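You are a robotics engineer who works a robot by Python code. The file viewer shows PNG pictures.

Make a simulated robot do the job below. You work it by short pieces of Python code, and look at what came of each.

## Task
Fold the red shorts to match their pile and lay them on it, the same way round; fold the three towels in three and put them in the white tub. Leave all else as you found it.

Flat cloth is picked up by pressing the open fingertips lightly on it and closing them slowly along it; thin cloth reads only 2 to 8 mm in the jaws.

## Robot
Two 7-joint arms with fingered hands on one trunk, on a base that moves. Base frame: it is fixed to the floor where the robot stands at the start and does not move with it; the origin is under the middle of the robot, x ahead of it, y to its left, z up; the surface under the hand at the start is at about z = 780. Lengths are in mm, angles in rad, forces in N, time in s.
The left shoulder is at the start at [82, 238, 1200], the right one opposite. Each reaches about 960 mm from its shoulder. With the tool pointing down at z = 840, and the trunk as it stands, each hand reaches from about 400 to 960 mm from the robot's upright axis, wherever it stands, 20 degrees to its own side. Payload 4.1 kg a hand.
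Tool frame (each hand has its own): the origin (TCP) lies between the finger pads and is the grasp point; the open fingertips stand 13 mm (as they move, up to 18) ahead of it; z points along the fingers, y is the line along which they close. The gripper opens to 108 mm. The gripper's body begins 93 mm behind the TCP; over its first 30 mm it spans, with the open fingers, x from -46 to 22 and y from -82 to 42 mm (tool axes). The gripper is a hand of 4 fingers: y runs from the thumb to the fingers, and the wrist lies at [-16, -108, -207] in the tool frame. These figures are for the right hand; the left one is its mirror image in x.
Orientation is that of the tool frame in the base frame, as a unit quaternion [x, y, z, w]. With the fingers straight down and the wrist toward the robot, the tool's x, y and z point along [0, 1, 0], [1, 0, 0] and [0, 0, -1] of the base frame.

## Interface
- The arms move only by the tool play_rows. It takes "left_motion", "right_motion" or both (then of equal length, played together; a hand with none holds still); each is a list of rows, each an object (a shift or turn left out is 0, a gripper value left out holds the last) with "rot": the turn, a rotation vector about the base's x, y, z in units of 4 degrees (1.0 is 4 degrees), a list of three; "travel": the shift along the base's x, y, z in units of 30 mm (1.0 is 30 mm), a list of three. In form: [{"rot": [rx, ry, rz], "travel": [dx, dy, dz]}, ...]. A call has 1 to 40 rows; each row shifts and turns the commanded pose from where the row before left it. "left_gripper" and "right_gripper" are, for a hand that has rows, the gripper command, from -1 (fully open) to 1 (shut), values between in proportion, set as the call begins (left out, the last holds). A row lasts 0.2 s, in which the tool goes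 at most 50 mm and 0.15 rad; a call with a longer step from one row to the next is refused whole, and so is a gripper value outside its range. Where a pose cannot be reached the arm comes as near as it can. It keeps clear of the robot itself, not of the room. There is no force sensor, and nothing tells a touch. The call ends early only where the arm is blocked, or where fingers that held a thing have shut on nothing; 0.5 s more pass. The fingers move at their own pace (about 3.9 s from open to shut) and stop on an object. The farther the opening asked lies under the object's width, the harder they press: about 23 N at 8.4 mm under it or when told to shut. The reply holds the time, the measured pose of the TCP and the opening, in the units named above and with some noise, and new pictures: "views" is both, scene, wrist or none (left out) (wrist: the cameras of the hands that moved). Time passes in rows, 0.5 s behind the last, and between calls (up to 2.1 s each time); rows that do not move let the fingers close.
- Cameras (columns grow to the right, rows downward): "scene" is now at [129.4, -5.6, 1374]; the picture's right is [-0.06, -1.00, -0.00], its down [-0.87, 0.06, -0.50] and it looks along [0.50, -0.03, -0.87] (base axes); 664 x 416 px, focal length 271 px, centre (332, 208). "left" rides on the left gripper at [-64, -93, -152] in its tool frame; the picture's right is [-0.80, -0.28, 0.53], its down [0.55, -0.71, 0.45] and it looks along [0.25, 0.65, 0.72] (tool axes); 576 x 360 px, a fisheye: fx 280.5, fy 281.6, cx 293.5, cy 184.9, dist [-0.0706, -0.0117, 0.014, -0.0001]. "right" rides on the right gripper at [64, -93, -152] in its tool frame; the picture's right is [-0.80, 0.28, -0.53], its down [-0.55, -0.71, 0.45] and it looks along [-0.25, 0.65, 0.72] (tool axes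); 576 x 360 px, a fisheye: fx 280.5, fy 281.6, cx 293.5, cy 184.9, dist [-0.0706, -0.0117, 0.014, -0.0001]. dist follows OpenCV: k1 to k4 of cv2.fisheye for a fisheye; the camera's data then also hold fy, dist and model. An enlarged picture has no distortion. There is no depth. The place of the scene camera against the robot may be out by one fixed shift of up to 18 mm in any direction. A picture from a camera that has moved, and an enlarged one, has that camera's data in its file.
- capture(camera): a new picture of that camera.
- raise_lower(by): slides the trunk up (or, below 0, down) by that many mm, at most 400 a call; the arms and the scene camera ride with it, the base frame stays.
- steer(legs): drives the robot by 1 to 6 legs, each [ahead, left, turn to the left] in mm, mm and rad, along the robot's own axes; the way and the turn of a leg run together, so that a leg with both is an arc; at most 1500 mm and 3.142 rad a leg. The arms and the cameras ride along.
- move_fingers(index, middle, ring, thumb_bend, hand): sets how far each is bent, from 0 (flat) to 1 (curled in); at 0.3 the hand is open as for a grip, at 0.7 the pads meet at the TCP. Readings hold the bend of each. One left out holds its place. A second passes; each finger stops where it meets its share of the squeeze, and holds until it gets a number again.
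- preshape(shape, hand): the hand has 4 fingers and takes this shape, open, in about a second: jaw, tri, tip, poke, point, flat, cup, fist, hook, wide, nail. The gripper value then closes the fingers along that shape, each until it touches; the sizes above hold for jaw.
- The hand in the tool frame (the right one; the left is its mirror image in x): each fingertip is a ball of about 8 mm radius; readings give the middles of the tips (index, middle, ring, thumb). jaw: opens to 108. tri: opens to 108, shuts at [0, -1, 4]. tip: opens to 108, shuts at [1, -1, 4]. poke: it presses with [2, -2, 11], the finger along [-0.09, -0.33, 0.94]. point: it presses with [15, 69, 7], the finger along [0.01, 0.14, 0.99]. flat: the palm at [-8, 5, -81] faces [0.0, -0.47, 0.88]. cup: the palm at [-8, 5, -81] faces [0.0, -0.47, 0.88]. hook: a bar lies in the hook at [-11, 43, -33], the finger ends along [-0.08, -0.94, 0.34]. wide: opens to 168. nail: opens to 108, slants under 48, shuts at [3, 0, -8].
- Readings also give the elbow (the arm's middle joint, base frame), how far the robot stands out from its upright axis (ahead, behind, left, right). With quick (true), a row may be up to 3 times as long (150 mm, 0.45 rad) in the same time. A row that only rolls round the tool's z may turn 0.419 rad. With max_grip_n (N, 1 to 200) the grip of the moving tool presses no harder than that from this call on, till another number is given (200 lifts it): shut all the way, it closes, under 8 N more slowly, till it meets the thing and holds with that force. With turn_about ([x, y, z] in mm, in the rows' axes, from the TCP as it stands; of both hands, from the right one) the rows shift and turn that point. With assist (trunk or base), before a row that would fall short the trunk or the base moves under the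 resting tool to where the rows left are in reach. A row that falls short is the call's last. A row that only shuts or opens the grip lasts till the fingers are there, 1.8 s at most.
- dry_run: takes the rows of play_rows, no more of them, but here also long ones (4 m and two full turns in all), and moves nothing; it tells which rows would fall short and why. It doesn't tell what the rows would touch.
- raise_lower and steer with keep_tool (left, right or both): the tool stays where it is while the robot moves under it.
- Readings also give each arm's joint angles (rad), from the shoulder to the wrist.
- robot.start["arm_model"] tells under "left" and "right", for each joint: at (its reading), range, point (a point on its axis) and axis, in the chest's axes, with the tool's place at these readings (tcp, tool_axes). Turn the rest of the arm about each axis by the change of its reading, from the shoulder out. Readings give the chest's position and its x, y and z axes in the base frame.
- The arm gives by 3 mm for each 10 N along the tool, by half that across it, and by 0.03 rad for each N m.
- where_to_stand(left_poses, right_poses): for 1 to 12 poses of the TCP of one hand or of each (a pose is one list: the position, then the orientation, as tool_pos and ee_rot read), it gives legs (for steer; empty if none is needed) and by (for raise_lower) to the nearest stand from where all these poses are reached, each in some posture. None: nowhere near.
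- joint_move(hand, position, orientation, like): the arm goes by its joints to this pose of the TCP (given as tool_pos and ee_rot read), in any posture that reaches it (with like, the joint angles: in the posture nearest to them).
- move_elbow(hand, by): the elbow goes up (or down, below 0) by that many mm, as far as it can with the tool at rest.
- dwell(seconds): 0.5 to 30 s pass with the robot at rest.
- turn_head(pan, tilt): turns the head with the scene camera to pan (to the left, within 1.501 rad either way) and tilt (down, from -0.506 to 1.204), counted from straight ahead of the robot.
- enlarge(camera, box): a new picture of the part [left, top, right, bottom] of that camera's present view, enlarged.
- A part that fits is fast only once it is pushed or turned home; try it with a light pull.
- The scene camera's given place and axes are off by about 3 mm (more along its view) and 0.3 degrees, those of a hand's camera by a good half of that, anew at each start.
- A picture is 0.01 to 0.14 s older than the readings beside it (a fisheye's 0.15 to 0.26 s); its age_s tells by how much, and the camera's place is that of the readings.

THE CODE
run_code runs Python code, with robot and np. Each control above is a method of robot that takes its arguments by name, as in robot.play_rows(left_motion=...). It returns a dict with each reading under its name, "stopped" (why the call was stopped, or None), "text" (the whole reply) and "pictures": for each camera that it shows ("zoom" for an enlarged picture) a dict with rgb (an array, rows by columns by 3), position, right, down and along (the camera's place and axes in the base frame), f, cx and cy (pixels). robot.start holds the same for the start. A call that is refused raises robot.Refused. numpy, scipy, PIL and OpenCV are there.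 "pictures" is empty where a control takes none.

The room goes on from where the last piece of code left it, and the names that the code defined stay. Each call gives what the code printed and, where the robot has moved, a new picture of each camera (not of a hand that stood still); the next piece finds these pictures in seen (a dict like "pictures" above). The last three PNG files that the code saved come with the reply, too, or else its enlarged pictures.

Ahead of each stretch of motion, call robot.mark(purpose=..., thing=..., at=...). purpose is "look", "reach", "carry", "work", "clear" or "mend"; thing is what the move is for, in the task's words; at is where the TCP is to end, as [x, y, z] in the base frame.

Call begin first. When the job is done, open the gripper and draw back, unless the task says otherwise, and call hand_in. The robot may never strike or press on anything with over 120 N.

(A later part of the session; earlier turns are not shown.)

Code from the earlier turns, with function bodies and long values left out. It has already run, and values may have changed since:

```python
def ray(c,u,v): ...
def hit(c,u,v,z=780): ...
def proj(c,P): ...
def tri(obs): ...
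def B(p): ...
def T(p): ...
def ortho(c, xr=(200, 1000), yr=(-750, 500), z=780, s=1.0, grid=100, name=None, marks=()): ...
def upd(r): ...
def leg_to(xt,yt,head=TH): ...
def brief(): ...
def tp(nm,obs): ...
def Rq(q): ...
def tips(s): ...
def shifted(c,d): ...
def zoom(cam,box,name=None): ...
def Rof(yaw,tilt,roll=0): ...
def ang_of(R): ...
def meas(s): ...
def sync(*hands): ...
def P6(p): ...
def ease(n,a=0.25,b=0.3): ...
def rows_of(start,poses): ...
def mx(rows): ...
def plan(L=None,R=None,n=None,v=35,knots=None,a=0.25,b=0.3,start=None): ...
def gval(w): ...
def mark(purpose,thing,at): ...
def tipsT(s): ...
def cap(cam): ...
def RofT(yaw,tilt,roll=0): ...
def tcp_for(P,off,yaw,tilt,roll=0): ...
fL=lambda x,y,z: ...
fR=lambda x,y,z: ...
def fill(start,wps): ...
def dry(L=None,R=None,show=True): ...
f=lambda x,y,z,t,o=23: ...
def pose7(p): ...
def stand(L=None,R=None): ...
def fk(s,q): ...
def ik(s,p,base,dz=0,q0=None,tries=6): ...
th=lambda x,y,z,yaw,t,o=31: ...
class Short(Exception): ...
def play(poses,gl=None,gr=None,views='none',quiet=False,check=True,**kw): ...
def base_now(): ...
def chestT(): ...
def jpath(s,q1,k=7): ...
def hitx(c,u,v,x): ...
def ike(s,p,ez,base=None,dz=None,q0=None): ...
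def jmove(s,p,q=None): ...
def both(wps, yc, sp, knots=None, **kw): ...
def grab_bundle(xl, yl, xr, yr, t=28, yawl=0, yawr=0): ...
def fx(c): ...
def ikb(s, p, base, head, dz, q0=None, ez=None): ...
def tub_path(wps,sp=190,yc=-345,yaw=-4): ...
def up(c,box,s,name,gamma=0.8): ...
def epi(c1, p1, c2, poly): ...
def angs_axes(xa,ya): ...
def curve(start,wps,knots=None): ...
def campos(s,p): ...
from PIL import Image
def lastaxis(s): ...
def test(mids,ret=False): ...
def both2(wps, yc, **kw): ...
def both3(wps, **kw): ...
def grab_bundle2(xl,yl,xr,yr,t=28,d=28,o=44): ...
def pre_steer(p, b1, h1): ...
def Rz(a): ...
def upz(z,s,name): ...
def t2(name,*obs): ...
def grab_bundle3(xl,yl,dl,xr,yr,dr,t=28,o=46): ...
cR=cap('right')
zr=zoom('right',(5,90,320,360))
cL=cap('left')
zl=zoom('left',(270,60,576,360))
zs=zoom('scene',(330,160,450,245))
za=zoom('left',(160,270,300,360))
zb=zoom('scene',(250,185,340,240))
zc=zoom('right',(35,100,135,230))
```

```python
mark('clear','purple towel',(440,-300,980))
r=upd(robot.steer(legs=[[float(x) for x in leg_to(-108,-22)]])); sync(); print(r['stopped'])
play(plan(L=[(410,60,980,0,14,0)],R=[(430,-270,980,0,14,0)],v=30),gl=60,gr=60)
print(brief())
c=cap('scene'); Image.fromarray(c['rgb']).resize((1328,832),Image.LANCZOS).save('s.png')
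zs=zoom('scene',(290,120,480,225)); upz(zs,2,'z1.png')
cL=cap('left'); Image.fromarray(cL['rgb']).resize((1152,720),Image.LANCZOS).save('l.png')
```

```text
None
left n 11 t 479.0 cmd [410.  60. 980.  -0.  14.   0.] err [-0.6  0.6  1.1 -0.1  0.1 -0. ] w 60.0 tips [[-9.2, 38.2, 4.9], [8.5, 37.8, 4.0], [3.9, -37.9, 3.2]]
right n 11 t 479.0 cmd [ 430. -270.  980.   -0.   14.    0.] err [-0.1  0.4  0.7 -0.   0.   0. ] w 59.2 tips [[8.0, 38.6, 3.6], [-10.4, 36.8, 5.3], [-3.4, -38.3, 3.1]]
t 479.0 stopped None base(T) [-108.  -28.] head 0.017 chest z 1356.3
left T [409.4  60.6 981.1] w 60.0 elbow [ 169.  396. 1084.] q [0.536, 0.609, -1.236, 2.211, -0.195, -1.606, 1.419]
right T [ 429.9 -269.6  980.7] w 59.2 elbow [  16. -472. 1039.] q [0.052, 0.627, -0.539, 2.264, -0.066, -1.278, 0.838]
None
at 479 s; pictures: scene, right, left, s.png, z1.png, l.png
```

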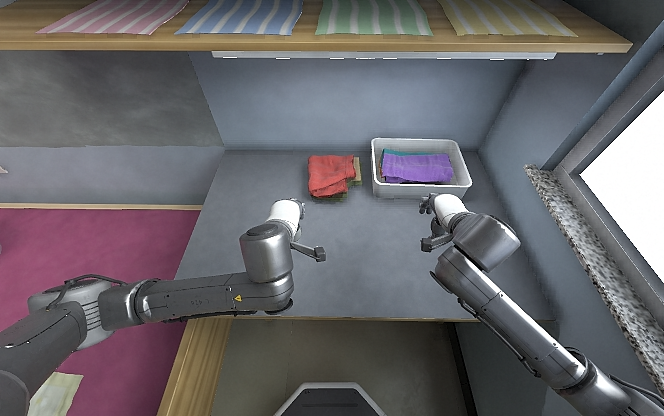

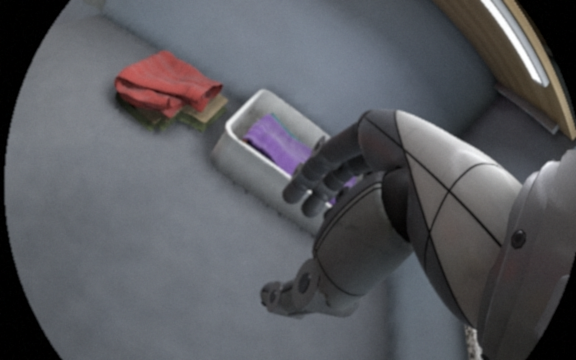

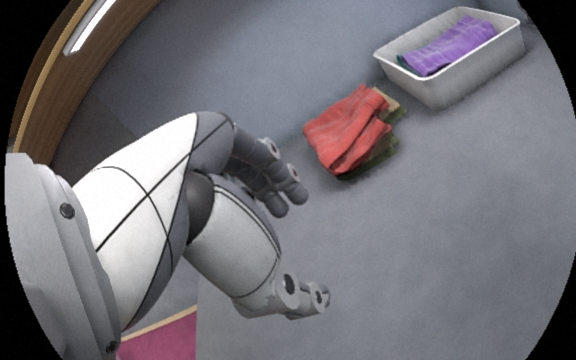

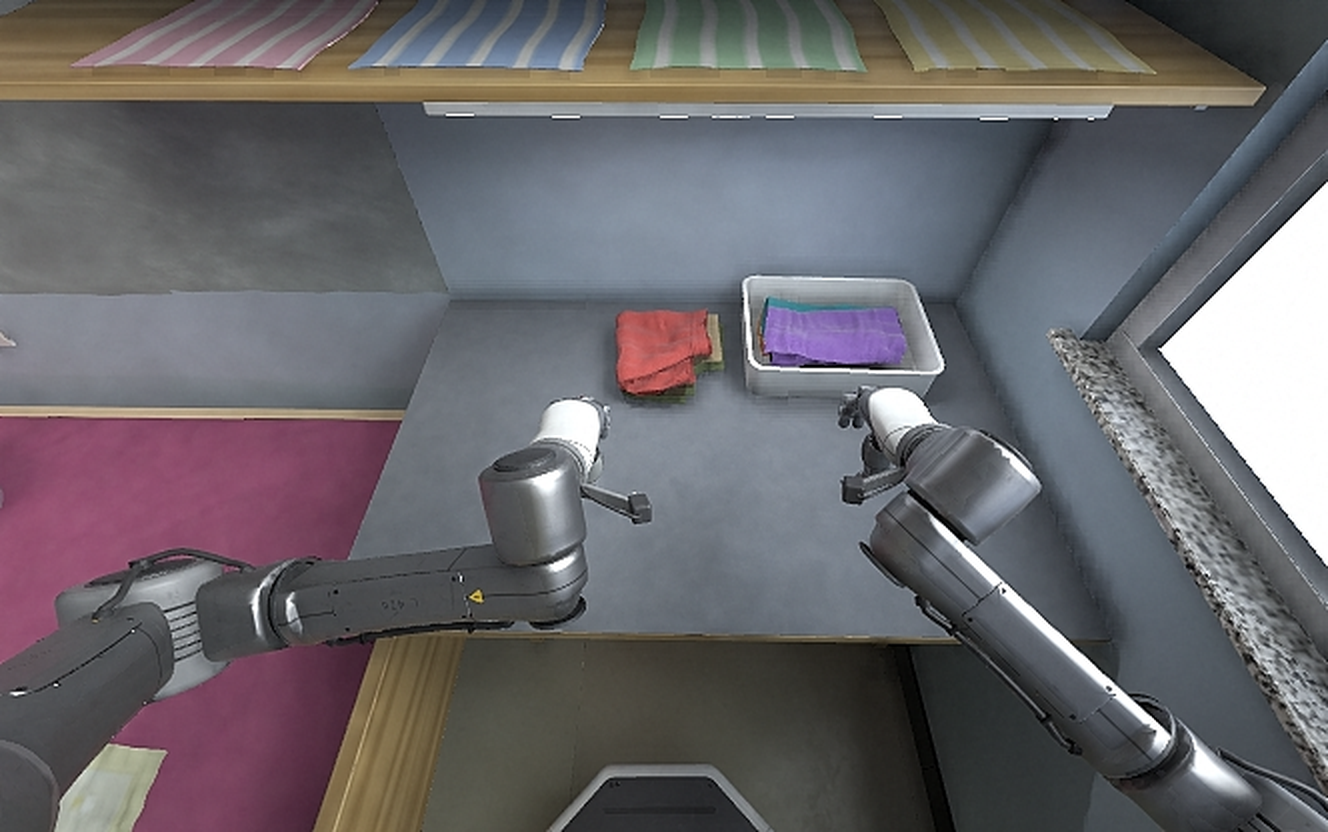

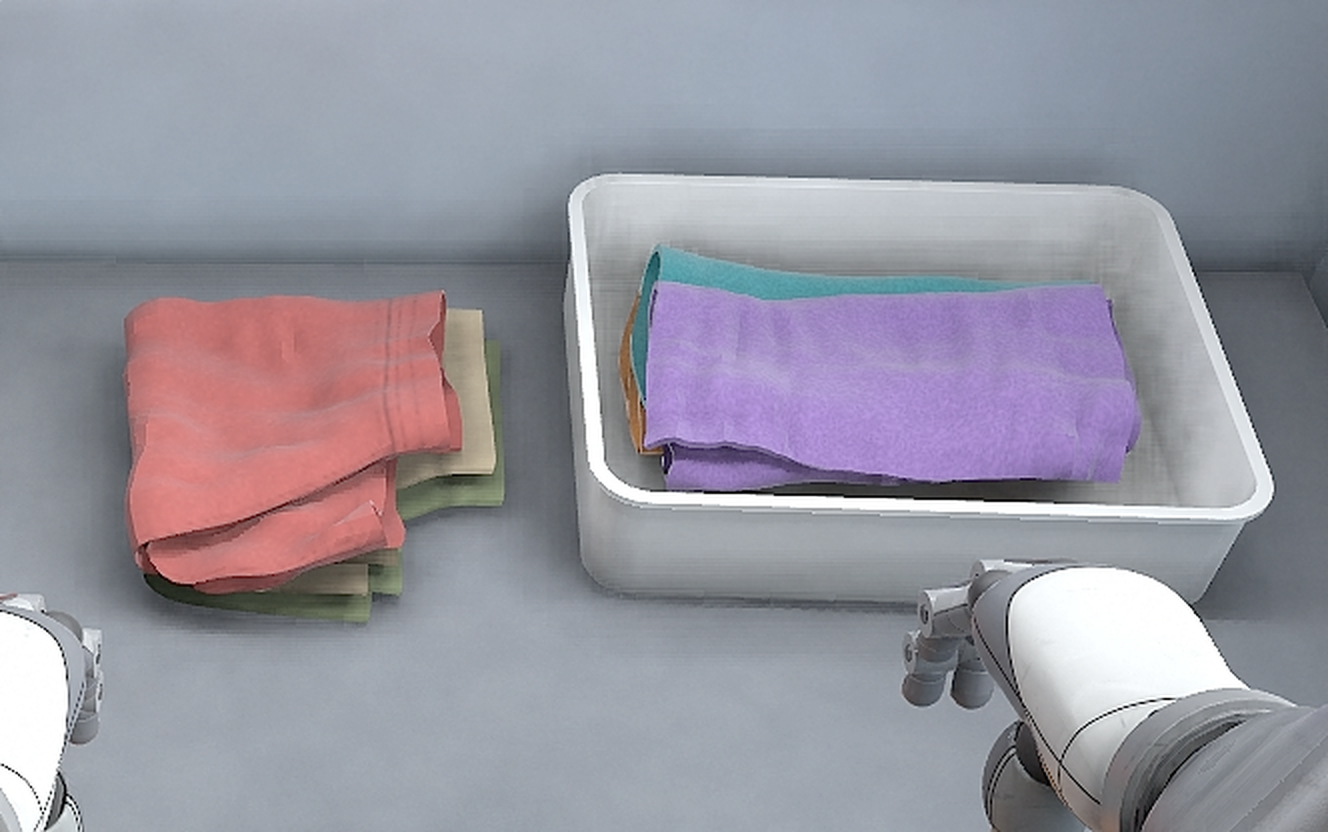

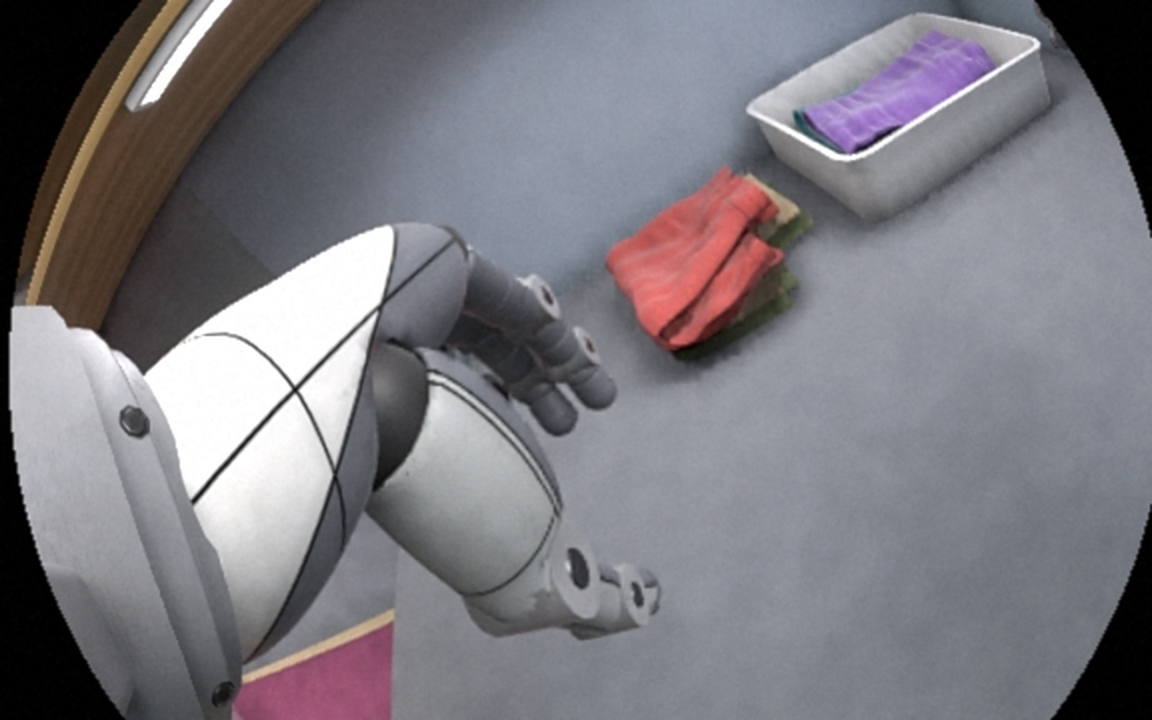

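Request:
hand_in()

```text
Handed in.
```

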